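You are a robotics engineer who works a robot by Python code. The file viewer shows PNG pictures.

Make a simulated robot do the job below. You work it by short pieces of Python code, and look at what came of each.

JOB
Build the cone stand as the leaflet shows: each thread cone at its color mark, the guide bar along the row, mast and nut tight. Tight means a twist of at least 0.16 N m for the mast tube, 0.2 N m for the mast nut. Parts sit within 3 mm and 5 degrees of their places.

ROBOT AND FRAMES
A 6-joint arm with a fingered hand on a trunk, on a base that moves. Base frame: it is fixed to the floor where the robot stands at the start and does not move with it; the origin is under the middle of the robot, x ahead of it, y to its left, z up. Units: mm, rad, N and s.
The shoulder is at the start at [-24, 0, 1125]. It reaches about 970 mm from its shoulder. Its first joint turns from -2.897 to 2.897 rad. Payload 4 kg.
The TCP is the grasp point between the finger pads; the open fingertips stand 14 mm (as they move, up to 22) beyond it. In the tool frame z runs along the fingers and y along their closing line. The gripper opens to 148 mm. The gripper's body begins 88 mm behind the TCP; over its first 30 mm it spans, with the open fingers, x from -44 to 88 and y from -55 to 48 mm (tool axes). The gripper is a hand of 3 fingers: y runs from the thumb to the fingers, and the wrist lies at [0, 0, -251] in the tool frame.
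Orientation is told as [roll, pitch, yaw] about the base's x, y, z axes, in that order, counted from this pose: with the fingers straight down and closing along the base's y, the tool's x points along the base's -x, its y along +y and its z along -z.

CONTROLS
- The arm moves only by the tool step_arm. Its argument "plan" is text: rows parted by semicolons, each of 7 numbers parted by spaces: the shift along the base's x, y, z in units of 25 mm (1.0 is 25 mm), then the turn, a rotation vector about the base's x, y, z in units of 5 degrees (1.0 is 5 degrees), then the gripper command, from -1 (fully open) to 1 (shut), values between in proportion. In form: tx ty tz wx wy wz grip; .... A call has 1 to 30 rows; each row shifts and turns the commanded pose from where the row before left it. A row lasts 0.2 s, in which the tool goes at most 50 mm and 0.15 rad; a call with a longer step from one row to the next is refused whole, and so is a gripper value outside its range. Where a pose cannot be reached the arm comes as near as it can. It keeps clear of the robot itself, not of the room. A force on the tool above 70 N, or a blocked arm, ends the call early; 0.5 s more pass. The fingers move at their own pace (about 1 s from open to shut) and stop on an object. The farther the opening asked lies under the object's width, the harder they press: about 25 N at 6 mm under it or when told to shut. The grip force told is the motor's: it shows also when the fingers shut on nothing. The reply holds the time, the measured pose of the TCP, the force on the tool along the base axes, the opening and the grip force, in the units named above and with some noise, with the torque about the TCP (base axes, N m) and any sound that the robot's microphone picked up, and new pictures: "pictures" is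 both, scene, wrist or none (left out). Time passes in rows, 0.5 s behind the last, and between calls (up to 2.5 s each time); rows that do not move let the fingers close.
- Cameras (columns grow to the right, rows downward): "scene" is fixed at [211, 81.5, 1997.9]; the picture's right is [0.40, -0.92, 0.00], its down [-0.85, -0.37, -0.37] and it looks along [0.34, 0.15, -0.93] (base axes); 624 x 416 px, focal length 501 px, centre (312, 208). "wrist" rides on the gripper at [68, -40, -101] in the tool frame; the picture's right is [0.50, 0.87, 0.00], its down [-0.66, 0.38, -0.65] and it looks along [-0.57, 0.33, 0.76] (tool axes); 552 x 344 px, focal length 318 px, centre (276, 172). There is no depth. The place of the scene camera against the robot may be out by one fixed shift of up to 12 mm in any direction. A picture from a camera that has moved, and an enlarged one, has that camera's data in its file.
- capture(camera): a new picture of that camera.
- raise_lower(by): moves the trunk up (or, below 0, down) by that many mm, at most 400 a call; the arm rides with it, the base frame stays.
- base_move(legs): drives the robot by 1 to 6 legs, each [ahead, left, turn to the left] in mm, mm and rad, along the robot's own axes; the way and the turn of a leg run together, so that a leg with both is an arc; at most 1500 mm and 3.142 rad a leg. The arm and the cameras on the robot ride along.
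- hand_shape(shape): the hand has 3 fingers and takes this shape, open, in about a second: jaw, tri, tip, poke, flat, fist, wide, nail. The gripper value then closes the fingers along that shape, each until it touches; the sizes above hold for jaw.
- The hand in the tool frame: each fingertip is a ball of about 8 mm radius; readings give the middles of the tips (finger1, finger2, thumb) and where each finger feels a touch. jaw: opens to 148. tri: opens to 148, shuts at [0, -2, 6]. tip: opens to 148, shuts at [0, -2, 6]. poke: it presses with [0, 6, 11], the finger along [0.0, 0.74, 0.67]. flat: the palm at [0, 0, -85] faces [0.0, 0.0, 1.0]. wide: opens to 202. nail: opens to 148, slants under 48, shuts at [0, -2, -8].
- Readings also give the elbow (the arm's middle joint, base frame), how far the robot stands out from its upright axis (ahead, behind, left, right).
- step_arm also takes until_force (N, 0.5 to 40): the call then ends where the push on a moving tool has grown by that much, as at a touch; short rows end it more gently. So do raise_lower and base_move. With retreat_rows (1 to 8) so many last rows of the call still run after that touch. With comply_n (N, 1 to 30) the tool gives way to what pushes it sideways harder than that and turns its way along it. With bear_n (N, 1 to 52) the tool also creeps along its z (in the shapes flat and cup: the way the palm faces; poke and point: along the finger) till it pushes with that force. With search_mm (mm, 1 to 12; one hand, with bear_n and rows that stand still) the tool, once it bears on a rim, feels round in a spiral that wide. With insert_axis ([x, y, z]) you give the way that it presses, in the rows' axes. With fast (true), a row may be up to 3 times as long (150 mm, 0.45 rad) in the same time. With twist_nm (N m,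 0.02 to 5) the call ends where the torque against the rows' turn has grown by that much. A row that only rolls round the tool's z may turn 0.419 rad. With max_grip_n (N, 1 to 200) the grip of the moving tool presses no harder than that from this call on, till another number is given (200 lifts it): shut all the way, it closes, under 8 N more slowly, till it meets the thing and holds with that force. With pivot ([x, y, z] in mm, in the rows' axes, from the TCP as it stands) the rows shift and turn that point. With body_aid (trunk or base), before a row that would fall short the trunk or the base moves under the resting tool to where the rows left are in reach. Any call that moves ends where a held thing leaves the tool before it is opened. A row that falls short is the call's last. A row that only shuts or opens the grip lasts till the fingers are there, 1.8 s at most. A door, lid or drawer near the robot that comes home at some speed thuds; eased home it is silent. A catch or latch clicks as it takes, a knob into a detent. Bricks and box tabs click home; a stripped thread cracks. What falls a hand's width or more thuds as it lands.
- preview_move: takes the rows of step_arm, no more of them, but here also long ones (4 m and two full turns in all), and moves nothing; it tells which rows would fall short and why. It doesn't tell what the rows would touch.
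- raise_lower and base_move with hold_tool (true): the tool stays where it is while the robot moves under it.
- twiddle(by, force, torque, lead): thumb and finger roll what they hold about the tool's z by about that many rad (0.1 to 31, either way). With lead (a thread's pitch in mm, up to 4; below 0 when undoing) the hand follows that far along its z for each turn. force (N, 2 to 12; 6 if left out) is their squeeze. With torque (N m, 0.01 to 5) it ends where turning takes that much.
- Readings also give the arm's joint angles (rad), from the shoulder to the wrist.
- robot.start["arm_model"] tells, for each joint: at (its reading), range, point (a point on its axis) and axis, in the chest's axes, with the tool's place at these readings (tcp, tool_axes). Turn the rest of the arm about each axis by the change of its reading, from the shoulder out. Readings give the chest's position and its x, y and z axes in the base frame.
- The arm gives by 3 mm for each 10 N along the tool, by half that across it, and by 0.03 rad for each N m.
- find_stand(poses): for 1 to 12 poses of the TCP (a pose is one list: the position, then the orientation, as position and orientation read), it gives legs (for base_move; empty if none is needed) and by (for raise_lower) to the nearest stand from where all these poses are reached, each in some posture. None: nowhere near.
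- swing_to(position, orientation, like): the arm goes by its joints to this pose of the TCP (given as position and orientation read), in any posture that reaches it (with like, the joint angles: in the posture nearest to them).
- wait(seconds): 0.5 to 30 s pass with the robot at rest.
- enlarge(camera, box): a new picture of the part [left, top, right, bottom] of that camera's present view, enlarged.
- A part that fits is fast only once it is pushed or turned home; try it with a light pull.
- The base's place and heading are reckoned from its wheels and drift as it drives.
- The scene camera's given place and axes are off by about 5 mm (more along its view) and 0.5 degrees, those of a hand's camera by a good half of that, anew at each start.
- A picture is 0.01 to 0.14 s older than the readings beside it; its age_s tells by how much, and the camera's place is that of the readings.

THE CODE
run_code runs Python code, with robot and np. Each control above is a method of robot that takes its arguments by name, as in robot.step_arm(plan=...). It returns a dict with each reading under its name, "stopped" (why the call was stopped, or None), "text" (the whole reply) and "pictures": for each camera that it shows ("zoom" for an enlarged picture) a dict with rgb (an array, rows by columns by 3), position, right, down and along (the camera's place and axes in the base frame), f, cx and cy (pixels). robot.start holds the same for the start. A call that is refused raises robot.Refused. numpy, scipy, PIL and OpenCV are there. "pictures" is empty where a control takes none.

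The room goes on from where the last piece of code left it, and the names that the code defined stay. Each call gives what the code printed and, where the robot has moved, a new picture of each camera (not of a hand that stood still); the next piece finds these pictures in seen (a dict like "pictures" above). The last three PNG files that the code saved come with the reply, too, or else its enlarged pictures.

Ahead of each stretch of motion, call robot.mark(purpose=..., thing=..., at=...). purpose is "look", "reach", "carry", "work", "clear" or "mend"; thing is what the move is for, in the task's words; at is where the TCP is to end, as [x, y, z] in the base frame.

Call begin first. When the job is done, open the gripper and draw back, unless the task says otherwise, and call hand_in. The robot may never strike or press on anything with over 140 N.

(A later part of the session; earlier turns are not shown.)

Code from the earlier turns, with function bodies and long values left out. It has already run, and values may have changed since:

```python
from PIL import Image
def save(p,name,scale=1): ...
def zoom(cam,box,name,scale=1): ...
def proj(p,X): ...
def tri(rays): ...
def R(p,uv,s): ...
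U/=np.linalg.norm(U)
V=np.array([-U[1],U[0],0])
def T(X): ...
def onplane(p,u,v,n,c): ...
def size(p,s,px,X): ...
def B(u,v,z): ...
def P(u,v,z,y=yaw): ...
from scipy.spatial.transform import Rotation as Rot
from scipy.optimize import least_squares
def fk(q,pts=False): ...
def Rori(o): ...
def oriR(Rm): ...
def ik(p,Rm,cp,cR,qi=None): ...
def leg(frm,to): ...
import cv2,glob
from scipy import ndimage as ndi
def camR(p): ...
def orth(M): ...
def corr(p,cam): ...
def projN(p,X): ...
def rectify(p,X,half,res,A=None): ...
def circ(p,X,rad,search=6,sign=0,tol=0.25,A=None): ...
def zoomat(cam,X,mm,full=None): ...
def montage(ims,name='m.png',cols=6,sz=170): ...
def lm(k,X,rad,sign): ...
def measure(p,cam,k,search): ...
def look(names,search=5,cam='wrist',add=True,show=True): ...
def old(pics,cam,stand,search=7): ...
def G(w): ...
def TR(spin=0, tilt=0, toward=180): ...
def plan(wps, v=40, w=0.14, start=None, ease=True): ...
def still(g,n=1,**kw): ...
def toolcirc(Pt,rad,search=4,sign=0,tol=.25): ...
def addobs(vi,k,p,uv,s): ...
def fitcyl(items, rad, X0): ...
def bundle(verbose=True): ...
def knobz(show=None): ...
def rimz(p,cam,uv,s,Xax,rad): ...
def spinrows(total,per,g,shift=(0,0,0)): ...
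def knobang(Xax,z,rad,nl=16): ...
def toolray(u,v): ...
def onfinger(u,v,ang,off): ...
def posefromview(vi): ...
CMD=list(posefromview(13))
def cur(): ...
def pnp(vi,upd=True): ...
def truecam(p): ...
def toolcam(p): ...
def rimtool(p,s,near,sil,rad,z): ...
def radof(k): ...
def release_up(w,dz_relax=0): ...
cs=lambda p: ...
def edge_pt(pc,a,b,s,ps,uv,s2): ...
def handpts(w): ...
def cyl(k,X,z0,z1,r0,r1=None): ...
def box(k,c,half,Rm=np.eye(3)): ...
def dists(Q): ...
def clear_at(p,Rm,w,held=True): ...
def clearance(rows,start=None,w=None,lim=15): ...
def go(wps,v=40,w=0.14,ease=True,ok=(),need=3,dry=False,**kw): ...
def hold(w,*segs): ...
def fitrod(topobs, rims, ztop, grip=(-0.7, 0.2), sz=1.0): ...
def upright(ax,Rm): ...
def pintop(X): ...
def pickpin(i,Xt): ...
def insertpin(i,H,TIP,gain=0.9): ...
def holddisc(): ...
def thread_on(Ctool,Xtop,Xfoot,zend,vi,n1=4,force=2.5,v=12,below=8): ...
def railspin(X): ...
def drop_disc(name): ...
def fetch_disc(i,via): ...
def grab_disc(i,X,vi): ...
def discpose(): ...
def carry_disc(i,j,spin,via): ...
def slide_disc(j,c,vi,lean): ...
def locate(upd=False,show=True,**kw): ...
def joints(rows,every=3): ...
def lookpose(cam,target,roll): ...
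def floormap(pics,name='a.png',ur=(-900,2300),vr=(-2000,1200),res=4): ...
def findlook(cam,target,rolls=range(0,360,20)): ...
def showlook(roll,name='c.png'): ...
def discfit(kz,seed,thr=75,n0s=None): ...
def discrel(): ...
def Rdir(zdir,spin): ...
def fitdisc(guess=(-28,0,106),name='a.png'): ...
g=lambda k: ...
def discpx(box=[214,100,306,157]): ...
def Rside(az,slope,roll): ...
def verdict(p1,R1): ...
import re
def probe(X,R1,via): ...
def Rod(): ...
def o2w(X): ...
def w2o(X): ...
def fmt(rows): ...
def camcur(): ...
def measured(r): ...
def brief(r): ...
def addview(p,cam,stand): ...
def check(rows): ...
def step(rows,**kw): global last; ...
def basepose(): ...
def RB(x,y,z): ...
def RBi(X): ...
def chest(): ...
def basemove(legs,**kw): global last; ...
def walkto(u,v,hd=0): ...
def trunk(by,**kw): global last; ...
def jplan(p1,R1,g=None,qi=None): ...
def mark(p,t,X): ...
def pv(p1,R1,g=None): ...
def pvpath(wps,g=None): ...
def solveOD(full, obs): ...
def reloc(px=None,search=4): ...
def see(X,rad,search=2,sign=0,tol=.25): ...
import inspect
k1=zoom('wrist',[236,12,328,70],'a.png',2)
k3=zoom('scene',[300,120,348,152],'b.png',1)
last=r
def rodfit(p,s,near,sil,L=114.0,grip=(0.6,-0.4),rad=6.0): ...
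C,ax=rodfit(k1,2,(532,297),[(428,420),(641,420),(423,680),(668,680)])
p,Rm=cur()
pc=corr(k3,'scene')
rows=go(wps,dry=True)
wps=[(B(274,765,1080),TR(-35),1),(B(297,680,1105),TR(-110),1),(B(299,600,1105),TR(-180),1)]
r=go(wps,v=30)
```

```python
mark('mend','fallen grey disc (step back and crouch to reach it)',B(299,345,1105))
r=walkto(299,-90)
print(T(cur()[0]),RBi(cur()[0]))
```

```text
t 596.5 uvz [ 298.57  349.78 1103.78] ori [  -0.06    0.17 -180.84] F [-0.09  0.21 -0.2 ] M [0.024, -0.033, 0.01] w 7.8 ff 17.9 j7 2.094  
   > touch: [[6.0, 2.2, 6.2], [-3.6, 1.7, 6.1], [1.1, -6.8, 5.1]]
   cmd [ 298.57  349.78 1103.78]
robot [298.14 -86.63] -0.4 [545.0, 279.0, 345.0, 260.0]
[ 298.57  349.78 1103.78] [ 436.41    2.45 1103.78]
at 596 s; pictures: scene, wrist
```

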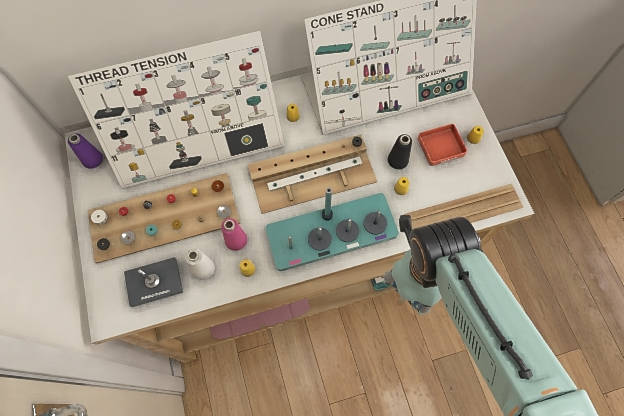

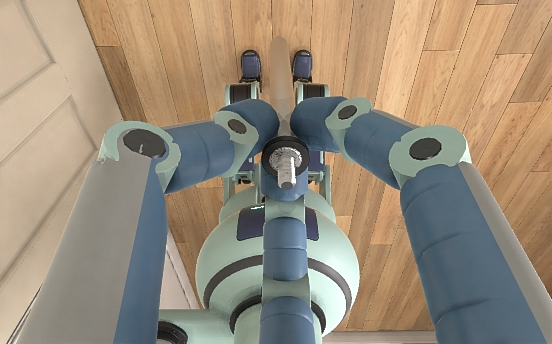

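```python
R0=Rside(0,90,0);print(Rot.from_matrix(R0@cur()[1].T).magnitude())
tgt=RB(400,0,900);print(pv(tgt,R0))
mark('mend','fallen grey disc (step back and crouch to reach it)',RB(400,0,625))
r=go([(RB(405,0,1030),R0,1),(tgt,R0,1)],v=40)
r=trunk(-273)
print(RBi(cur()[0]),RBi(np.array(r['elbow'])),RBi(np.array(r['chest position'])))
```

```text
0.006988525029809523
every row is in reach
7 rows; near: {}
t 598.4 uvz [302.29 313.26 900.54] ori [   0.11    0.06 -180.49] F [ 0.69  0.2  -0.3 ] M [0.01, -0.035, 0.03] w 8.1 ff 17.6 j7 2.082  
   > touch: [[5.8, 1.8, 5.6], [-3.9, 1.9, 5.0], [1.1, -8.0, 4.9]]
   > joints allow a turn about the tool's z of: [0.873, -5.061]
   cmd [300.78 313.36 900.  ]
t 602.3 uvz [300.58 313.35 628.27] ori [   0.23   -0.06 -180.49] F [-0.14 -0.01  0.1 ] M [0.013, 0.015, -0.02] w 7.1 ff 16.9 j7 2.082  
   > touch: [[6.4, 1.6, 5.6], [-3.5, 2.0, 6.1], [1.4, -6.2, 4.6]]
   cmd [300.58 313.35 628.27]
[509.0, 307.0, 345.0, 260.0] [0.0, 317.0] [0.007, 0.255, 0.0, 2.138, 0.0, 0.508, 2.082]
[400.21   0.15 628.27] [ 202.25   -1.32 1162.2 ] [-40.84   4.87 858.6 ]
at 602 s; pictures: scene, wrist
```

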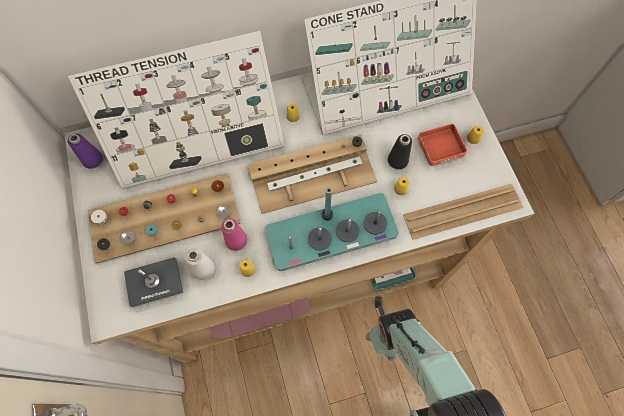

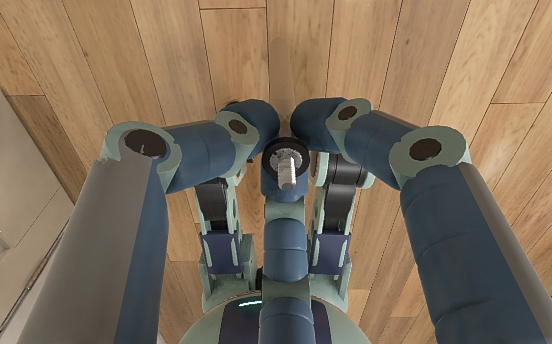

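```python
TIP=C+ax*11;AX=ax.copy();print(TIP)
def tippose(X,Rm): return X-Rm@TIP
DC=np.array([-20,-6,105.])
def along(d,az=0,slope=25,X=DC):
    Rm=Rside(az,slope,0);return tippose(RB(*X)-Rm@AX*d,Rm),Rm
for d in [200,120,60,20,0,-15,-25]:
    print(d,[ (az,sl,verdict(*along(d,az,sl))) for az,sl in [(0,20),(0,25),(0,30),(5,25),(10,25)]],RBi(along(d)[0]))
path=[(RB(380,0,380),Rside(0,50,0)),(RB(300,0,280),Rside(0,30,0)),along(100),along(0)]
print(pvpath(path))
```

```text
[ -1.24  -0.49 125.27]
200 [(0, 20, '.'), (0, 25, 'P'), (0, 30, 'P'), (5, 25, 'P'), (10, 25, 'P')] [273.35  -4.4  245.52]
120 [(0, 20, '.'), (0, 25, 'P'), (0, 30, 'P'), (5, 25, 'P'), (10, 25, 'P')] [201.26  -4.69 210.85]
60 [(0, 20, 'P'), (0, 25, 'P'), (0, 30, 'T'), (5, 25, 'P'), (10, 25, '.')] [147.18  -4.9  184.85]
20 [(0, 20, 'P'), (0, 25, '.'), (0, 30, '.'), (5, 25, '.'), (10, 25, '.')] [111.14  -5.05 167.51]
0 [(0, 20, '.'), (0, 25, '.'), (0, 30, '.'), (5, 25, '.'), (10, 25, '.')] [ 93.11  -5.12 158.84]
-15 [(0, 20, '.'), (0, 25, '.'), (0, 30, '.'), (5, 25, '.'), (10, 25, '.')] [ 79.59  -5.17 152.34]
-25 [(0, 20, '.'), (0, 25, '.'), (0, 30, '.'), (5, 25, '.'), (10, 25, '.')] [ 70.58  -5.21 148.01]
would fall short: row 1, 2, 3, 4 (row 1: joint 6 at its end (1 is at the shoulder); short by 204.0 mm and 2.426 rad; no clear posture reaches the last pose from here; it does with the base 212.0 mm ahead and 212.0 to the left; with body_aid the robot looks for a place from which the rows are in reach)
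at 602 s; pictures: scene, wrist
```

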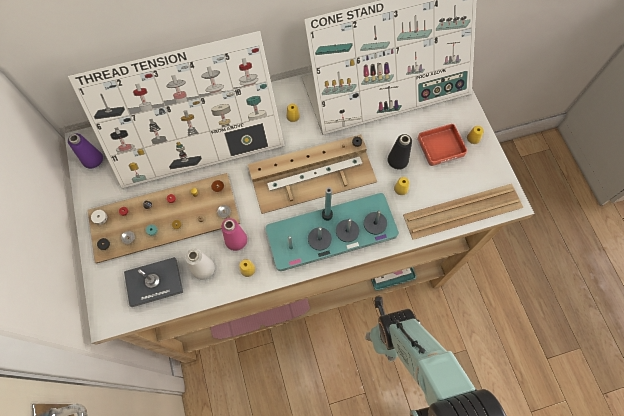

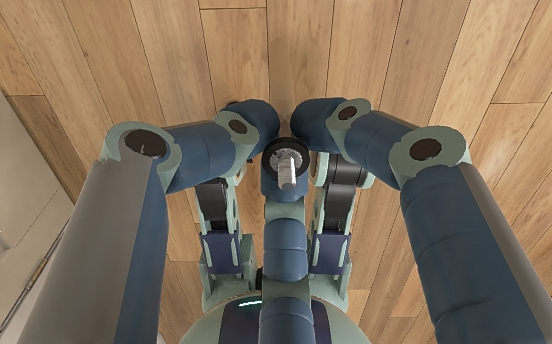

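```python
print([(j['range']) for j in robot.start['arm_model']['joints']] if 'joints' in robot.start['arm_model'] else robot.start['arm_model'])
p1,R1=along(150,0,27)
wps=jplan(p1,R1,1)
for w_ in wps:
    z_=RBi(w_[1][:,2]+RB(0,0,0));print(RBi(w_[0]),'tip',RBi(w_[0]+w_[1]@TIP),'slope',np.degrees(np.arctan2(-z_[2],-z_[0])).round(1))
rows=plan(wps,35,0.12);print(len(rows),check(rows[:30]))
for sl in [18,22,26,30]:
    print('slope',sl)
    for y in [-8,-4,0,4,8,12]:
        print('  y',y,''.join(verdict(*along(d,0,sl,np.array([-20,y,105.]))) for d in [60,40,30,20,10,0,-10,-20,-30]))
```

```text
{'at': [-0.26669, -0.14643, 0.0, 1.93592, -0.03718, 1.22417, -1.29364], 'range': [[-2.86234, 2.86234], [-1.46608, 2.05949], [0.0, 0.0], [0.03491, 2.56563], [-2.86234, 2.86234], [-2.00713, 2.00713], [-3.00197, 3.00197]], 'point': [[30.0, 0.0, -167.5], [30.0, 0.0, 0.0], [14.2, -4.3, 111.1], [13.6, -4.5, 375.9], [125.7, 26.1, 389.1], [347.0, 86.6, 338.1], [356.3, 86.6, 268.7]], 'axis': [[0.0, 0.0, -1.0], [-0.2635, 0.9647, 0.0], [0.0, 0.0, 0.0], [-0.2635, 0.9647, 0.0], [0.9417, 0.2572, -0.217], [-0.2711, 0.9619, -0.0363], [0.1325, 0.0, -0.9912]], 'slides': [False, False, False, False, False, False, False], 'tcp': [380.2, 86.6, 89.6], 'tool_axes': [[-0.9912, 0.0001, -0.1325], [0.0001, 1.0, 0.0], [0.1325, 0.0, -0.9912]]}
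Traceback (most recent call last):
  File "code117", line 53, in jplan
    qa,_=ik(p,Rm,cp,cR,last['joint angles']);qb,e=ik(p1,R1,cp,cR,qa if qi is None else qi);print('target q',qb[J],round(e,2))
         ~~^^^^^^^^^^^^^^^^^^^^^^^^^^^^^^^^^
  File "code9", line 25, in ik
    s=least_squares(f,np.clip(qi[J],RG[J,0]+1e-3,RG[J,1]-1e-3),bounds=(RG[J,0],RG[J,1]))
  File "code9", line 23, in f
    q=np.zeros(7);q[J]=x;a,b=fk(q)
                             ~~^^^
  File "code9", line 12, in fk
    r=Rot.from_rotvec(AX[j]/np.linalg.norm(AX[j])*(q[j]-q0[j])).as_matrix()
      ~~~~~~~~~~~~~~~^^^^^^^^^^^^^^^^^^^^^^^^^^^^^^^^^^^^^^^^^^
ValueError: Expected `rot_vec` to have shape (3,) or (N, 3), got ()
at 602 s; pictures: none, as the robot has not moved
```

```python
RAX=AX.copy();AX=np.array(robot.start['arm_model']['axis'],float)
import types
used=set()
def names(co):
    s=set(co.co_names)
    for c in co.co_consts:
        if isinstance(c,types.CodeType): s|=names(c)
    return s
for k_,f_ in list(globals().items()):
    if isinstance(f_,types.FunctionType) and f_.__globals__ is globals(): used|=names(f_.__code__)
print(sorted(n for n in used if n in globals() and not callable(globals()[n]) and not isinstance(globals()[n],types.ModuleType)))
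def along(d,az=0,slope=25,X=DC):
    Rm=Rside(az,slope,0);return tippose(RB(*X)-Rm@RAX*d,Rm),Rm
p1,R1=along(150,0,27)
wps=jplan(p1,R1,1)
for w_ in wps:
    z_=RBi(w_[1][:,2]+RB(0,0,0));print(RBi(w_[0]),'tip',RBi(w_[0]+w_[1]@TIP),'slope',np.degrees(np.arctan2(-z_[2],-z_[0])).round(1))
rows=plan(wps,35,0.12);print(len(rows),check(rows[:30]))
for sl in [18,22,26,30]:
    print('slope',sl)
    for y in [-8,-4,0,4,8,12]:
        print('  y',y,''.join(verdict(*along(d,0,sl,np.array([-20,y,105.]))) for d in [60,40,30,20,10,0,-10,-20,-30]))
```

```text
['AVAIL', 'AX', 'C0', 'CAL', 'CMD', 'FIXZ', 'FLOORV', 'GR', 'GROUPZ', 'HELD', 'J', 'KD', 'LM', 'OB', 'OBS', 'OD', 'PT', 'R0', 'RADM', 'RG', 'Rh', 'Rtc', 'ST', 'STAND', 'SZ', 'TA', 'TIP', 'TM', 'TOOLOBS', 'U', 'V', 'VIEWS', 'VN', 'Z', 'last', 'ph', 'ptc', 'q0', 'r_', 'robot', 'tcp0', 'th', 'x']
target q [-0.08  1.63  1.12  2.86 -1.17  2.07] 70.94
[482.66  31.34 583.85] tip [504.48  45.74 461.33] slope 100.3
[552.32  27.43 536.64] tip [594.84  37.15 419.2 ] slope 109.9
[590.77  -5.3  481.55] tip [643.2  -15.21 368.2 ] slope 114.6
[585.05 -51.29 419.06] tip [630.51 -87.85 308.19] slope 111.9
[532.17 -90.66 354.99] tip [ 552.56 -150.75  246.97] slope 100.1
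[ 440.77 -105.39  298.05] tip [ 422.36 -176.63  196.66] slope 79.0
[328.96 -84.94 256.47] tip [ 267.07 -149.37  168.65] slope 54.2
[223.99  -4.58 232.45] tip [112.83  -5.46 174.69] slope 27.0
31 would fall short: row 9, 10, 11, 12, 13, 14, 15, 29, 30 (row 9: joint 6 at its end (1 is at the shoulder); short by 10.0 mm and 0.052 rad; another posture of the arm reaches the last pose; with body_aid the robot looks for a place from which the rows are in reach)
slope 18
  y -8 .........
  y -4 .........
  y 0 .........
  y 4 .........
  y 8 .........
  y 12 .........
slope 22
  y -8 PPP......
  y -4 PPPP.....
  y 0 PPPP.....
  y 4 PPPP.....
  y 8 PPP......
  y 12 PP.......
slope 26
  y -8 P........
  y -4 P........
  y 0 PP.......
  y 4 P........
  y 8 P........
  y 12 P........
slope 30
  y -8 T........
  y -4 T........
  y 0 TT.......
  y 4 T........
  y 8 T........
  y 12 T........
at 602 s; pictures: scene, wrist
```

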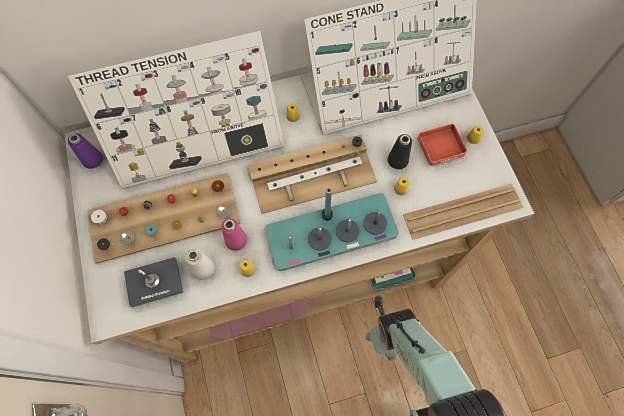

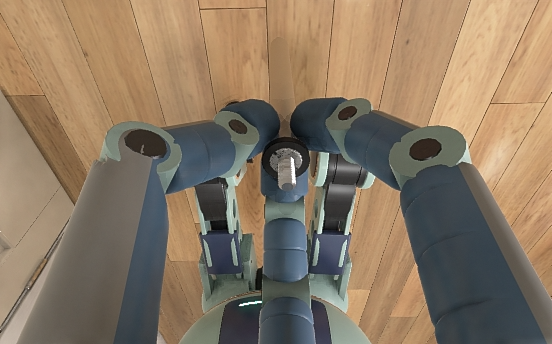

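```python
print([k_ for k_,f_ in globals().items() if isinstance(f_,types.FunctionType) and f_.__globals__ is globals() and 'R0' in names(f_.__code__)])
print(pv(*along(0,0,22)));print(pv(*along(20,0,22)));print(pv(*along(0,0,26)))
```

```text
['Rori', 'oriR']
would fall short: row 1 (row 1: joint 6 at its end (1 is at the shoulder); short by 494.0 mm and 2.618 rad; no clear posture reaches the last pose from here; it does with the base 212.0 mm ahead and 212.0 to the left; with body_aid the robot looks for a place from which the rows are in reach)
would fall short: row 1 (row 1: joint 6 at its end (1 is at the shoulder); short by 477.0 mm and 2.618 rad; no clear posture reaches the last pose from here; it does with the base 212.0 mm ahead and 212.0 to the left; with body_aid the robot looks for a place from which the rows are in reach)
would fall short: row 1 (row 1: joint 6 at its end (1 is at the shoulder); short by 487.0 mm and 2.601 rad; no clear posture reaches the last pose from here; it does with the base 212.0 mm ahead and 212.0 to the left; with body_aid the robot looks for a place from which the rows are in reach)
at 602 s; pictures: scene, wrist
```

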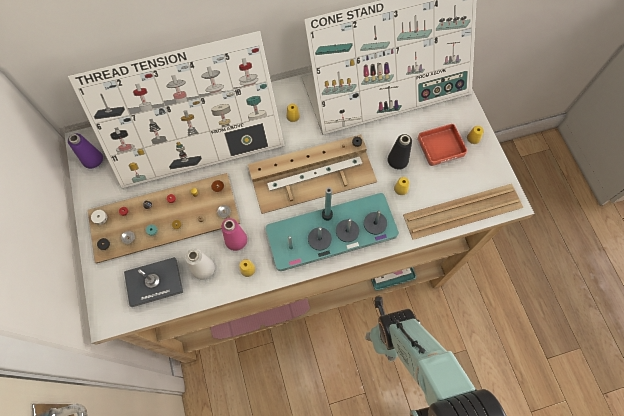

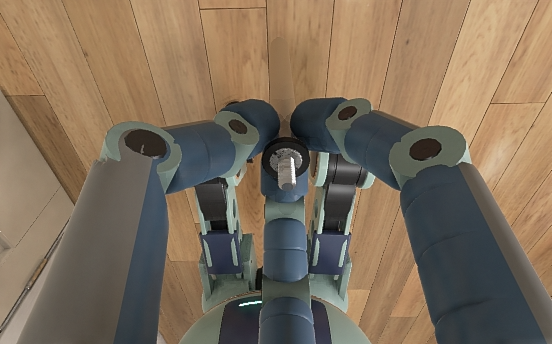

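```python
R0=np.diag([-1.,1,-1]);CMD[:]=measured(last);print(cur(),Rot.from_matrix(TR(-180)@cur()[1].T).magnitude())
p1,R1=along(150,0,27)
wps=jplan(p1,R1,1)
for w_ in wps:
    z_=RBi(w_[1][:,2]+RB(0,0,0));print(RBi(w_[0]),'tip',RBi(w_[0]+w_[1]@TIP),'slope',np.degrees(np.arctan2(-z_[2],-z_[0])).round(1))
rows=plan(wps,35,0.12);print(len(rows),check(rows[:30]))
for sl in [18,22,26,30]:
    print('slope',sl)
    for y in [-8,-4,0,4,8,12]:
        print('  y',y,''.join(verdict(*along(d,0,sl,np.array([-20,y,105.]))) for d in [60,40,30,20,10,0,-10,-20,-30]))
```

```text
(array([433.21, -29.43, 628.27]), array([[ 0.99,  0.17, -0.  ],
       [ 0.17, -0.99, -0.  ],
       [-0.  ,  0.  , -1.  ]])) 0.002389646563467087
target q [ 0.02  1.75  0.85 -0.01  1.39  2.08] 0.0
[412.79  -1.01 580.49] tip [394.6   -0.11 456.54] slope 82.0
[416.52  -2.26 528.19] tip [381.55  -1.38 407.89] slope 74.2
[410.45  -3.53 473.15] tip [359.35  -2.66 358.77] slope 66.3
[393.98  -4.77 417.34] tip [327.72  -3.89 311.03] slope 58.4
[366.93  -5.89 362.84] tip [286.75  -4.99 266.58] slope 50.6
[329.5   -6.82 311.72] tip [236.9   -5.89 227.34] slope 42.7
[282.31  -7.51 266.05] tip [179.05  -6.53 195.13] slope 34.9
[226.39  -7.88 227.74] tip [114.4   -6.84 171.61] slope 27.0
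15 every row is in reach
slope 18
  y -8 .........
  y -4 .........
  y 0 .........
  y 4 .........
  y 8 .........
  y 12 .........
slope 22
  y -8 YYYYYYP..
  y -4 YYYYYYY..
  y 0 YYYYYYY..
  y 4 YYYYYYY..
  y 8 YYYYYYY..
  y 12 YYYYYYY..
slope 26
  y -8 YYYYYP...
  y -4 YYYYYY...
  y 0 YYYYYYP..
  y 4 YYYYYYYP.
  y 8 YYYYYYPP.
  y 12 YYYYYYP..
slope 30
  y -8 YYPTTT...
  y -4 YYYPPTT..
  y 0 YYYYPTTT.
  y 4 YYYYPPTTT
  y 8 YYYYPPTTT
  y 12 YYYPPTTT.
at 602 s; pictures: scene, wrist
```

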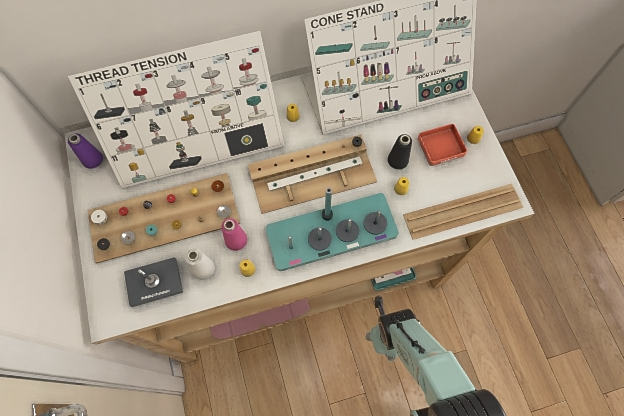

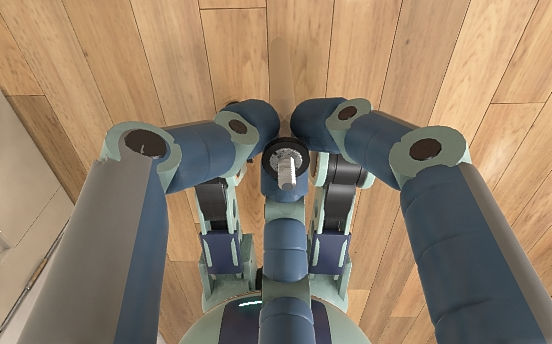

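```python
p1,R1=along(150,0,27,np.array([-20,0,105.]));wps=jplan(p1,R1,1)
p2,R2=along(95,0,24,np.array([-20,0,105.]));wps.append((p2,R2,1,25))
mark('mend','fallen grey disc (reach it with the rod)',p2)
r=go(wps,v=32,w=0.11,until_force=8) if False else go(wps,v=32,w=0.11)
print(r['joint angles'],r['stands out'],RBi(np.array(r['chest position'])),r['trunk travel left (down, up)'])
k1=zoom('wrist',[190,0,370,112],'a.png',2)
```

```text
target q [ 0.01  1.75  0.85 -0.01  1.39  2.08] 0.0
19 rows; near: {'table': (12.7, 3)}
t 606.6 uvz [300.5   95.58 193.22] ori [ 47.33 -52.65 155.09] F [ 0.63  0.13 -0.2 ] M [-0.009, 0.021, -0.01] w 7.8 ff 21.1 j7 2.079  
   > touch: [[6.1, 1.9, 5.9], [-4.2, 3.6, 5.1], [0.8, -6.8, 4.8]]
   > joints allow a turn about the tool's z of: [0.873, -5.061]
   cmd [300.87  95.12 192.87]
[0.01, 1.894, 0.0, 0.737, -0.003, 1.414, 2.079] [463.0, 307.0, 345.0, 260.0] [-40.84   4.87 858.5 ] [0.0, 317.0]
at 607 s; pictures: scene, wrist, a.png
```

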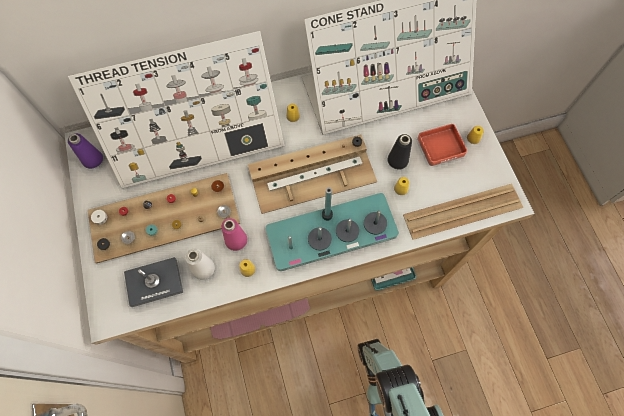

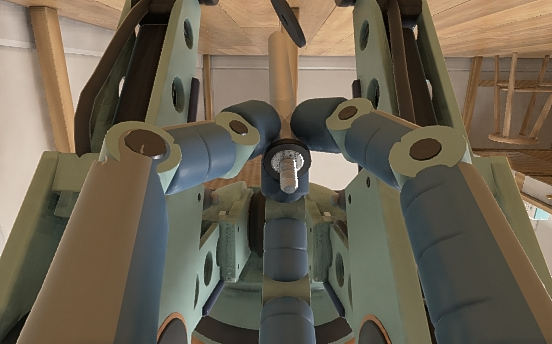

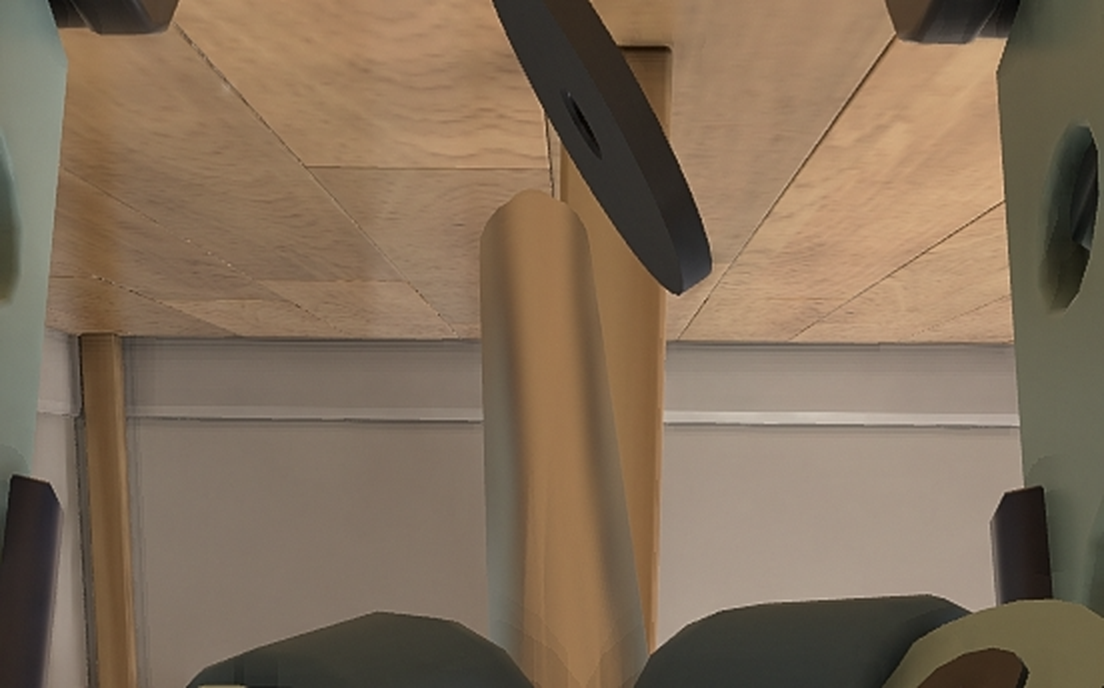

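```python
def rodmeas(name='b.png'):
    kz=robot.enlarge(camera='wrist',box=[236,10,328,68])['pictures']['zoom'];save(kz,name,2);return kz
def discfit2(kz,seed,x0,holepx=None,s=1,thr=80,excl=None,show='c.png'):
    pc=corr(truecam(kz),'wrist');a=np.asarray(kz['rgb']).astype(float);m=(a[...,0]<thr)&(a[...,0]-a[...,2]<22)
    lab,n=ndi.label(m);m=ndi.binary_fill_holes(lab==lab[int(seed[1]/s),int(seed[0]/s)])
    cn=max(cv2.findContours(m.astype(np.uint8),0,cv2.CHAIN_APPROX_NONE)[0],key=len)[:,0]+0.5;H_,W_=m.shape
    ok=(cn[:,0]>2)&(cn[:,0]<W_-2)&(cn[:,1]>2)&(cn[:,1]<H_-2)
    if excl is not None: ok&=~excl(cn*s)
    cn=cn[ok][::3];ang=np.linspace(0,2*np.pi,180,endpoint=False);D=np.c_[np.cos(ang),np.sin(ang)];t=np.linspace(0,2*np.pi,160)
    def geo(x):
        nn=np.array([np.cos(x[3])*np.cos(x[4]),np.sin(x[3])*np.cos(x[4]),np.sin(x[4])]);e1=np.cross(nn,[0.01,0.02,1]);e1/=np.linalg.norm(e1);e2=np.cross(nn,e1)
        ring=np.cos(t)[:,None]*e1+np.sin(t)[:,None]*e2;return nn,ring
    def f(x):
        nn,ring=geo(x);Pp=x[:3]+27.7*ring;Q=projN(pc,np.vstack([Pp+2*nn,Pp-2*nn]));sup=(Q@D.T).max(0)
        r=(cn@D.T-sup).max(1)+0.5
        if holepx is not None:
            sg=np.sign((pc['position']-x[:3])@nn);r=np.r_[r,4*(proj(pc,x[:3]+2*sg*nn)-np.array(holepx)/s)]
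        return r
    X0,n0=x0;s_=least_squares(f,np.r_[X0,np.arctan2(n0[1],n0[0]),np.arcsin(n0[2])],x_scale=[5,5,5,.05,.05],loss='soft_l1');x=s_.x;nn,ring=geo(x)
    print('disc',RBi(x[:3]),'n',RBi(RB(0,0,0)+nn),'rms',np.sqrt((s_.fun**2).mean()).round(2),'lowest',(x[2]-27.7*np.sqrt(1-nn[2]**2)-2*abs(nn[2])).round(1))
    if show:
        im=np.ascontiguousarray(cv2.resize(np.asarray(kz['rgb']),None,fx=2,fy=2));
        for sg in(2,-2):
            for rr in(27.7,4.95):
                for q in projN(pc,x[:3]+rr*ring[::3]+sg*nn)*2: cv2.circle(im,(int(q[0]),int(q[1])),1,(0,255,0) if sg>0 else (255,0,0),-1)
        Image.fromarray(im).save(show)
    return x[:3],nn
def RBd(x,y,z): return RB(x,y,z)-RB(0,0,0)
DX,DN=discfit2(k1,(640,150),(RB(-20,-6,105),RBd(.13,.83,.54)),holepx=(582,124),s=2)
kz=rodmeas()
```

```text
disc [-11.33  -7.59 116.71] n [0.05 0.83 0.56] rms 3.88 lowest 92.6
at 607 s; pictures: c.png, b.png
```

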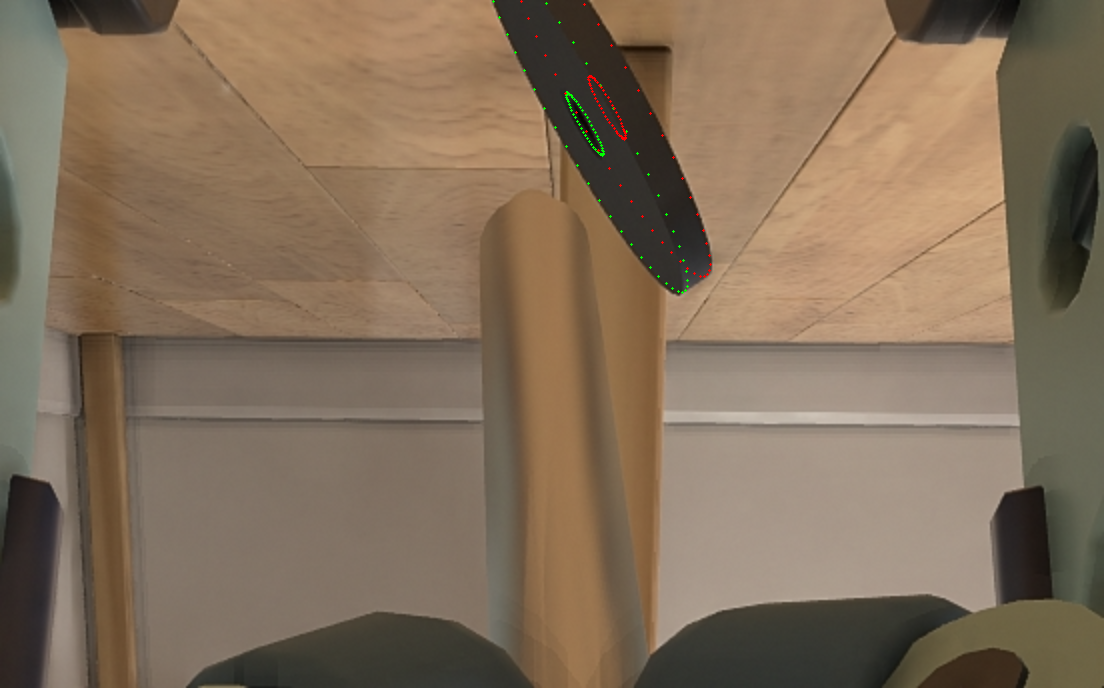

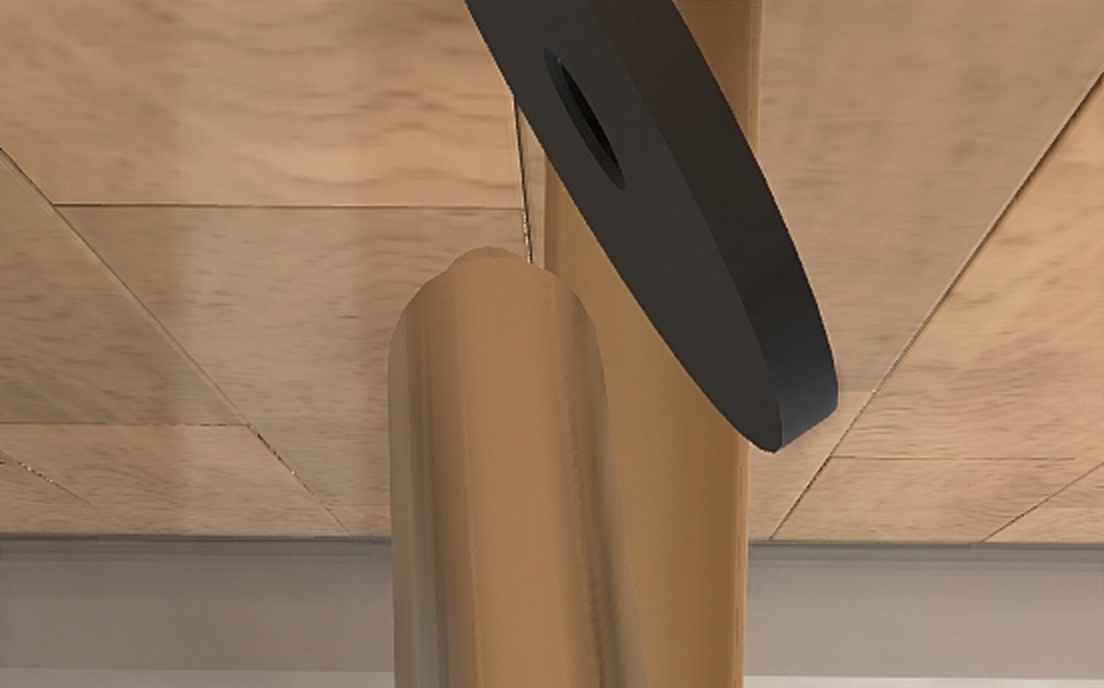

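```python
DX,DN=discfit2(k1,(640,150),(DX,DN),holepx=(582,124),s=2,thr=72,excl=lambda c:((c[:,0]>612)&(c[:,1]<62)&(c[:,1]>35))|((c[:,0]<560)&(c[:,1]>85)),show=None)
C,ax=rodfit(kz,2,(493,258),[(388,400),(608,400),(393,680),(646,680)],grip=(0.25,-0.5))
TIP=C+11*ax;RAX=ax;p,Rm=cur();print('tip',RBi(p+Rm@TIP),'rod dir',RBi(RB(0,0,0)+Rm@RAX))
t=np.linspace(0,2*np.pi,60);P_=projN(toolcam(kz),TIP+2.9*np.c_[np.cos(t),np.sin(t),0*t])*2;print(P_[P_[:,1].argmin()])
# reach map of the tip
for sl in [18,20,22,24,26]:
    print('slope',sl)
    for z in [150,140,130,120,110,100]:
        print('  z',z,[''.join(verdict(*along(0,0,sl,np.array([x_,y,z]))) for x_ in [0,-10,-20,-30,-40]) for y in (-14,-6,2)])
Image.fromarray(np.asarray(kz['rgb'])[::4,::4]).save('a.png')
```

```text
disc [-13.89  -7.64 116.33] n [0.05 0.83 0.56] rms 3.99 lowest 92.2
grip [ 0.27 -0.47  6.  ] shoulder [  0.87  -4.13 113.97] tilt [ 0.32 -1.94] res [ 0.  -0.1 -0.1  0.   0.   0.   0.   0. ]
tip [ 68.99   1.94 139.27] rod dir [-0.9   0.03 -0.43]
[489.07 247.42]
slope 18
  z 150 ['.....', 'Y....', 'YY...']
  z 140 ['.....', 'YY...', 'YYY..']
  z 130 ['Y....', 'YY...', 'YYY..']
  z 120 ['.....', '.YY..', '.YYY.']
  z 110 ['.....', '.....', '.....']
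  z 100 ['.....', '.....', '.....']
slope 20
  z 150 ['.....', 'Y....', 'YY...']
  z 140 ['.....', 'Y....', 'YY...']
  z 130 ['.....', 'YY...', 'YYY..']
  z 120 ['Y....', 'YYY..', 'YYYY.']
  z 110 ['YY...', 'YYY..', 'YYYY.']
  z 100 ['.....', '.....', '.....']
slope 22
  z 150 ['.....', 'T....', 'YT...']
  z 140 ['.....', 'Y....', 'YYT..']
  z 130 ['.....', 'YY...', 'YYY..']
  z 120 ['.....', 'YY...', 'YYY..']
  z 110 ['Y....', 'YYY..', 'YYYY.']
  z 100 ['YY...', 'YYY..', 'YYYY.']
slope 24
  z 150 ['.....', 'T....', 'YT...']
  z 140 ['.....', 'Y....', 'YT...']
  z 130 ['.....', 'YT...', 'YYT..']
  z 120 ['.....', 'YY...', 'YYY..']
  z 110 ['Y....', 'YYY..', 'YYY..']
  z 100 ['Y....', 'YYY..', 'YYYY.']
slope 26
  z 150 ['.....', '.....', 'T....']
  z 140 ['.....', 'T....', 'YT...']
  z 130 ['.....', 'YT...', 'YYT..']
  z 120 ['.....', 'YT...', 'YYT..']
  z 110 ['.....', 'YY...', 'YYYT.']
  z 100 ['Y....', 'YYY..', 'YYY..']
at 607 s; pictures: scene, wrist, a.png
```

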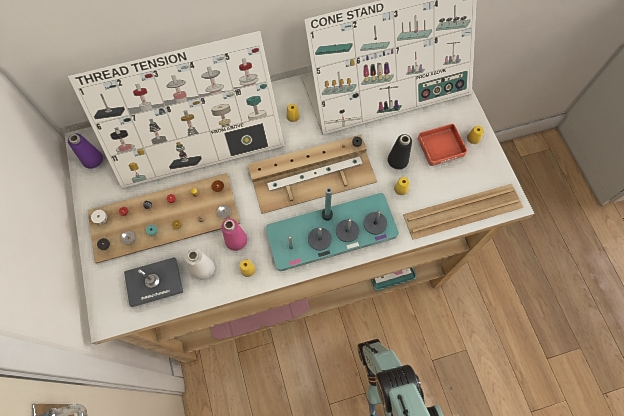

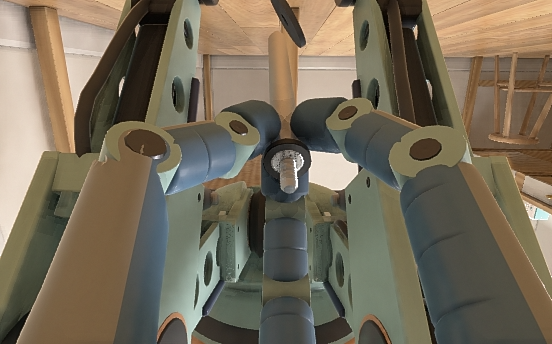

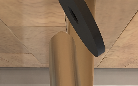

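```python
def vt(p1,R1):
    t=pv(p1,R1,1)
    if 'every row' in t: return 'Y'
    if 'another posture' in t: return 'P'
    m=re.search(r'in reach with the trunk ([^;)]*)',t)
    return 'T'+re.sub(r'[^\d]','',m.group(1).split('.')[0]) if m else '.'
HX=np.array([-15,-6,116.])
print(pv(*along(0,0,30,HX),1))
for sl in [20,24,28,32,36,40,45]:
    print(sl,[(az,vt(*along(0,az,sl,HX))) for az in [0,4,8,12,16,20,25]])
for roll in [-40,-20,20,40]:
    out=[]
    for az,sl in [(8,24),(14,24),(20,24),(8,30),(14,30)]:
        Rm=Rside(az,sl,roll);out.append((az,sl,vt(tippose(RB(*HX),Rm),Rm)))
    print('roll',roll,out)
a=np.asarray(k1['rgb']).astype(float);m=(a[...,0]<72)&(a[...,0]-a[...,2]<22);Image.fromarray((m*255).astype(np.uint8)).save('a.png')
```

```text
would fall short: row 1 (row 1: the arm would meet the robot's body; short by 16.0 mm and 0.017 rad; no clear posture reaches the last pose from here; it does with the base 0.0 mm ahead and 200.0 to the left; with body_aid the robot looks for a place from which the rows are in reach)
20 [(0, 'Y'), (4, 'Y'), (8, 'Y'), (12, 'Y'), (16, '.'), (20, '.'), (25, '.')]
24 [(0, 'Y'), (4, 'Y'), (8, 'Y'), (12, '.'), (16, '.'), (20, '.'), (25, '.')]
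28 [(0, 'T50'), (4, 'Y'), (8, 'T50'), (12, '.'), (16, '.'), (20, '.'), (25, '.')]
32 [(0, '.'), (4, 'T50'), (8, '.'), (12, '.'), (16, '.'), (20, '.'), (25, '.')]
36 [(0, '.'), (4, 'T100'), (8, '.'), (12, '.'), (16, '.'), (20, '.'), (25, '.')]
40 [(0, '.'), (4, '.'), (8, '.'), (12, '.'), (16, '.'), (20, '.'), (25, '.')]
45 [(0, '.'), (4, '.'), (8, '.'), (12, '.'), (16, '.'), (20, '.'), (25, '.')]
roll -40 [(8, 24, '.'), (14, 24, '.'), (20, 24, '.'), (8, 30, '.'), (14, 30, '.')]
roll -20 [(8, 24, '.'), (14, 24, '.'), (20, 24, '.'), (8, 30, '.'), (14, 30, '.')]
roll 20 [(8, 24, '.'), (14, 24, '.'), (20, 24, '.'), (8, 30, '.'), (14, 30, '.')]
roll 40 [(8, 24, '.'), (14, 24, '.'), (20, 24, '.'), (8, 30, '.'), (14, 30, '.')]
at 607 s; pictures: scene, wrist, a.png
```

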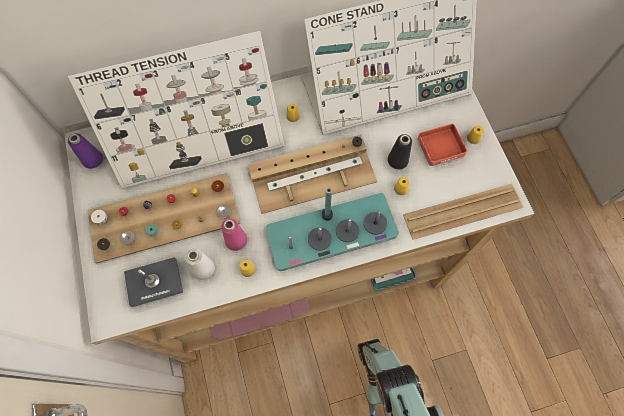

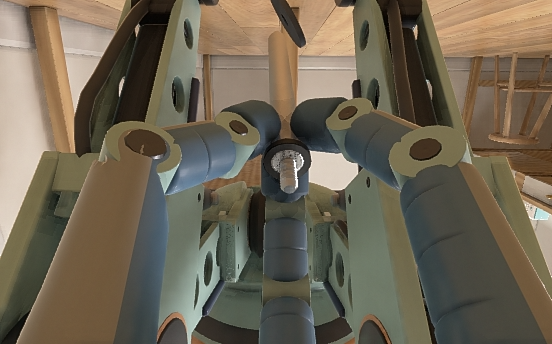

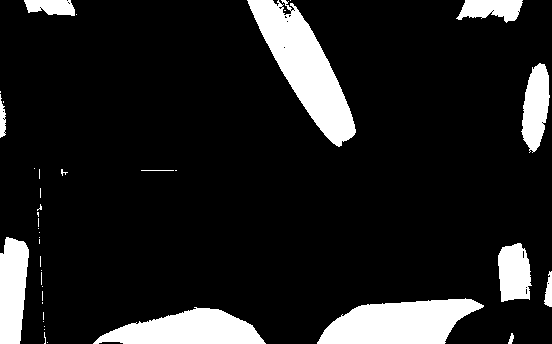

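```python
src=inspect.getsource(discfit2).replace("m=ndi.binary_fill_holes(lab==lab[int(seed[1]/s),int(seed[0]/s)])","m=ndi.binary_fill_holes(lab==lab[int(seed[1]/s),int(seed[0]/s)])\n    if hull: mm=np.zeros(m.shape,np.uint8);cv2.fillConvexPoly(mm,cv2.convexHull(np.argwhere(m)[:,::-1].astype(np.int32)),1);m=mm>0").replace("show='c.png'","show='c.png',hull=True")
exec(src)
DX,DN=discfit2(k1,(640,150),(DX,DN),holepx=(582,124),s=2,thr=72,show=None)
Rm=Rside(8,24,0);d=Rm@RAX;print('alpha',np.degrees(np.arcsin(-d@DN)))
Hh=DX+2*DN;tp=Hh+DN*6-d*25;tgt=tippose(tp,Rm);print(RBi(tp),RBi(tgt))
mark('mend','fallen grey disc (reach it with the rod)',tgt)
r=go([(tgt,Rm,1)],v=12,w=0.04,until_force=3)
k1=zoom('wrist',[212,0,360,92],'a.png',2)
```

```text
disc [ -9.9   -7.59 116.89] n [0.06 0.83 0.55] rms 0.89 lowest 92.7
alpha 21.719125353113625
[ 13.05   1.56 131.95] [125.35  13.86 185.55]
6 rows; near: {}
t 609.5 uvz [286.84  38.76 185.07] ori [ 47.9  -52.6  162.65] F [-0.01  0.92 -0.4 ] M [0.033, 0.024, -0.01] w 7.6 ff 20.8 j7 2.105  
   > touch: [[6.1, 2.1, 6.2], [-4.5, 2.2, 4.7], [0.3, -6.8, 4.4]]
   > joints allow a turn about the tool's z of: [0.0, -0.349]
   cmd [285.13  38.67 185.55]
at 610 s; pictures: scene, wrist, a.png
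```

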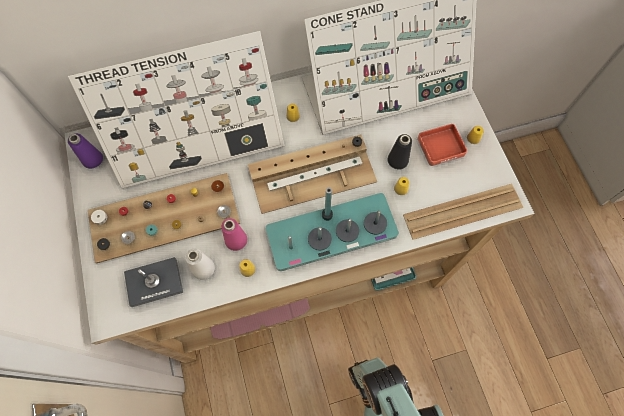

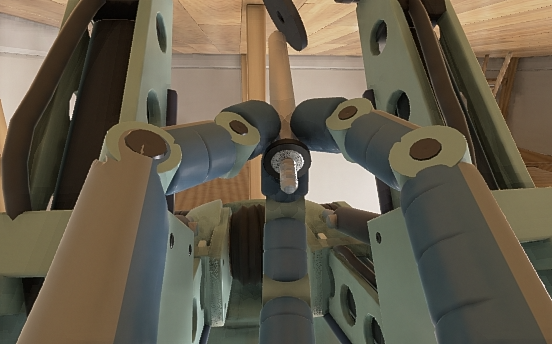

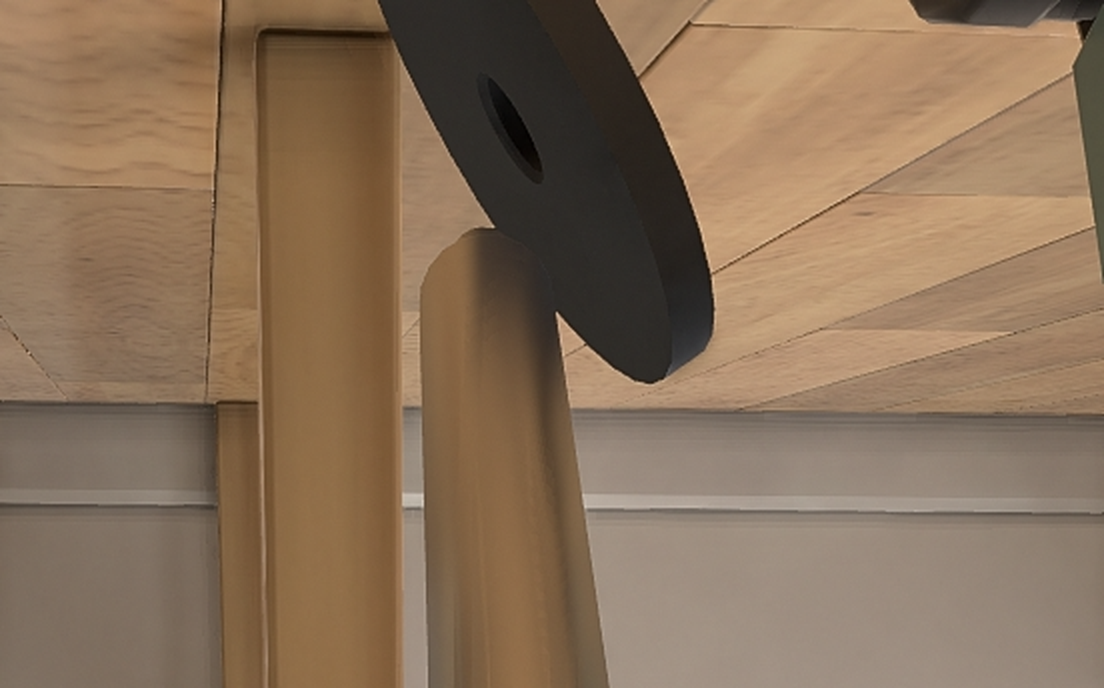

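```python
DX0=DX.copy()
DX,DN=discfit2(k1,(620,200),(DX,DN),holepx=(511,128),s=2,thr=72,excl=lambda c:(c[:,0]<575)&(c[:,1]>205),show='a.png')
kz=rodmeas()
```

```text
disc [ -5.07  -5.57 116.61] n [0.06 0.84 0.55] rms 1.78 lowest 92.3
at 610 s; pictures: a.png, b.png
```

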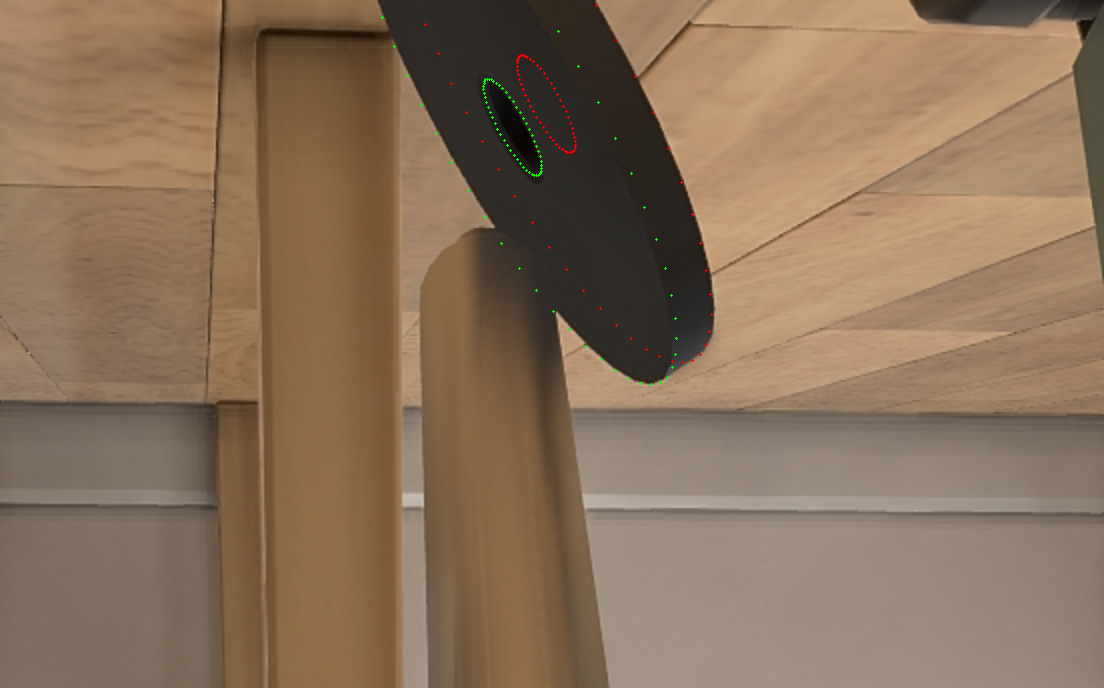

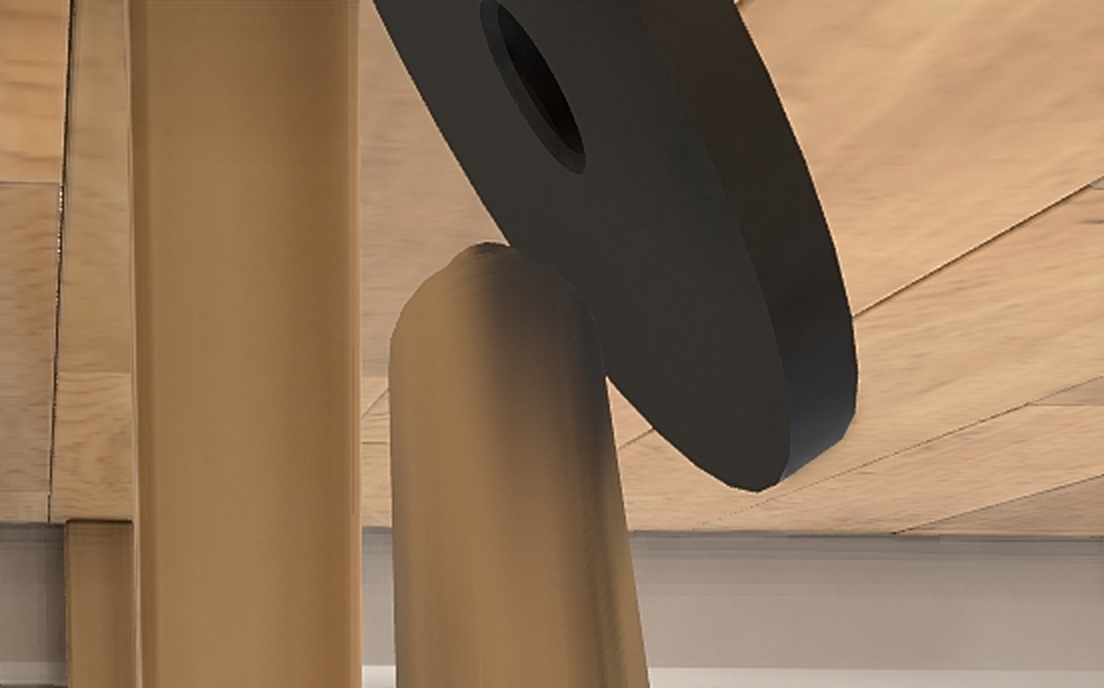

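```python
def discfit3(kz,up,lo,hole,x0,s=2,Rd=27.7,freeT=True):
    pc=corr(truecam(kz),'wrist');t=np.linspace(0,2*np.pi,720)
    def geo(x):
        nn=np.array([np.cos(x[3])*np.cos(x[4]),np.sin(x[3])*np.cos(x[4]),np.sin(x[4])]);e1=np.cross(nn,[0.01,0.02,1]);e1/=np.linalg.norm(e1);e2=np.cross(nn,e1)
        return nn,np.cos(t)[:,None]*e1+np.sin(t)[:,None]*e2
    def dist(Q,P_):
        out=[]
        for q in np.array(P_,float):
            i=np.linalg.norm(Q-q,axis=1).argmin();tt=Q[(i+1)%719]-Q[i-1];tt/=np.linalg.norm(tt);out.append((q-Q[i])[0]*tt[1]-(q-Q[i])[1]*tt[0])
        return out
    def f(x):
        nn,ring=geo(x);r=dist(projN(pc,x[:3]+Rd*ring)*s,up)
        if lo: r+=dist(projN(pc,x[:3]-x[5]*nn+Rd*ring)*s,lo)
        if hole is not None: r+=list(2*(proj(pc,x[:3])*s-np.array(hole)))
        return np.r_[r,(x[5]-4)*(0.5 if freeT else 100)]
    X0,n0=x0;s_=least_squares(f,np.r_[X0,np.arctan2(n0[1],n0[0]),np.arcsin(n0[2]),4],x_scale=[5,5,5,.05,.05,1]);x=s_.x;nn,_=geo(x)
    print('hole',RBi(x[:3]),'n',RBi(RB(0,0,0)+nn),'t',x[5].round(2),'res',s_.fun.round(1).tolist());return x[:3],nn
Hh,DN=discfit3(kz,[(374,2),(430,115),(480,200),(508,243),(610,378),(660,435),(700,468),(735,487),(758,491),(778,483),(789,455),(791,420),(783,365),(765,298),(738,220),(700,120),(648,5)],[(735,2),(765,58),(800,138),(830,235),(852,315),(858,375),(853,420),(845,437)],(533,86),(DX+2*DN,DN))
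C,ax=rodfit(kz,2,(494,255),[(389,400),(609,400),(395,680),(649,680)],grip=(0.25,-0.5))
TIP=C+11*ax;RAX=ax;p,Rm=cur();print('tip',RBi(p+Rm@TIP),'rod dir',RBi(RB(0,0,0)+Rm@RAX))
Image.fromarray(np.asarray(kz['rgb'])[::4,::4]).save('a.png')
```

```text
hole [ -5.53  -3.82 117.61] n [0.04 0.84 0.55] t 4.83 res [0.5, -0.7, -0.1, 0.6, 2.7, 0.4, 0.8, 1.1, 0.8, -0.7, 0.8, 0.8, 1.6, 2.5, 2.4, -1.7, -7.0, 2.1, -0.7, -1.6, 2.0, -0.4, -0.2, -1.3, -2.1, 2.7, -2.0, 0.4]
grip [ 0.42 -0.32  6.  ] shoulder [  1.02  -4.17 113.97] tilt [ 0.32 -2.05] res [ 0.  -0.2 -0.3  0.1  0.2  0.2  0.3  0.1]
tip [ 13.11   1.55 131.79] rod dir [-0.9  -0.1  -0.43]
at 610 s; pictures: a.png
```

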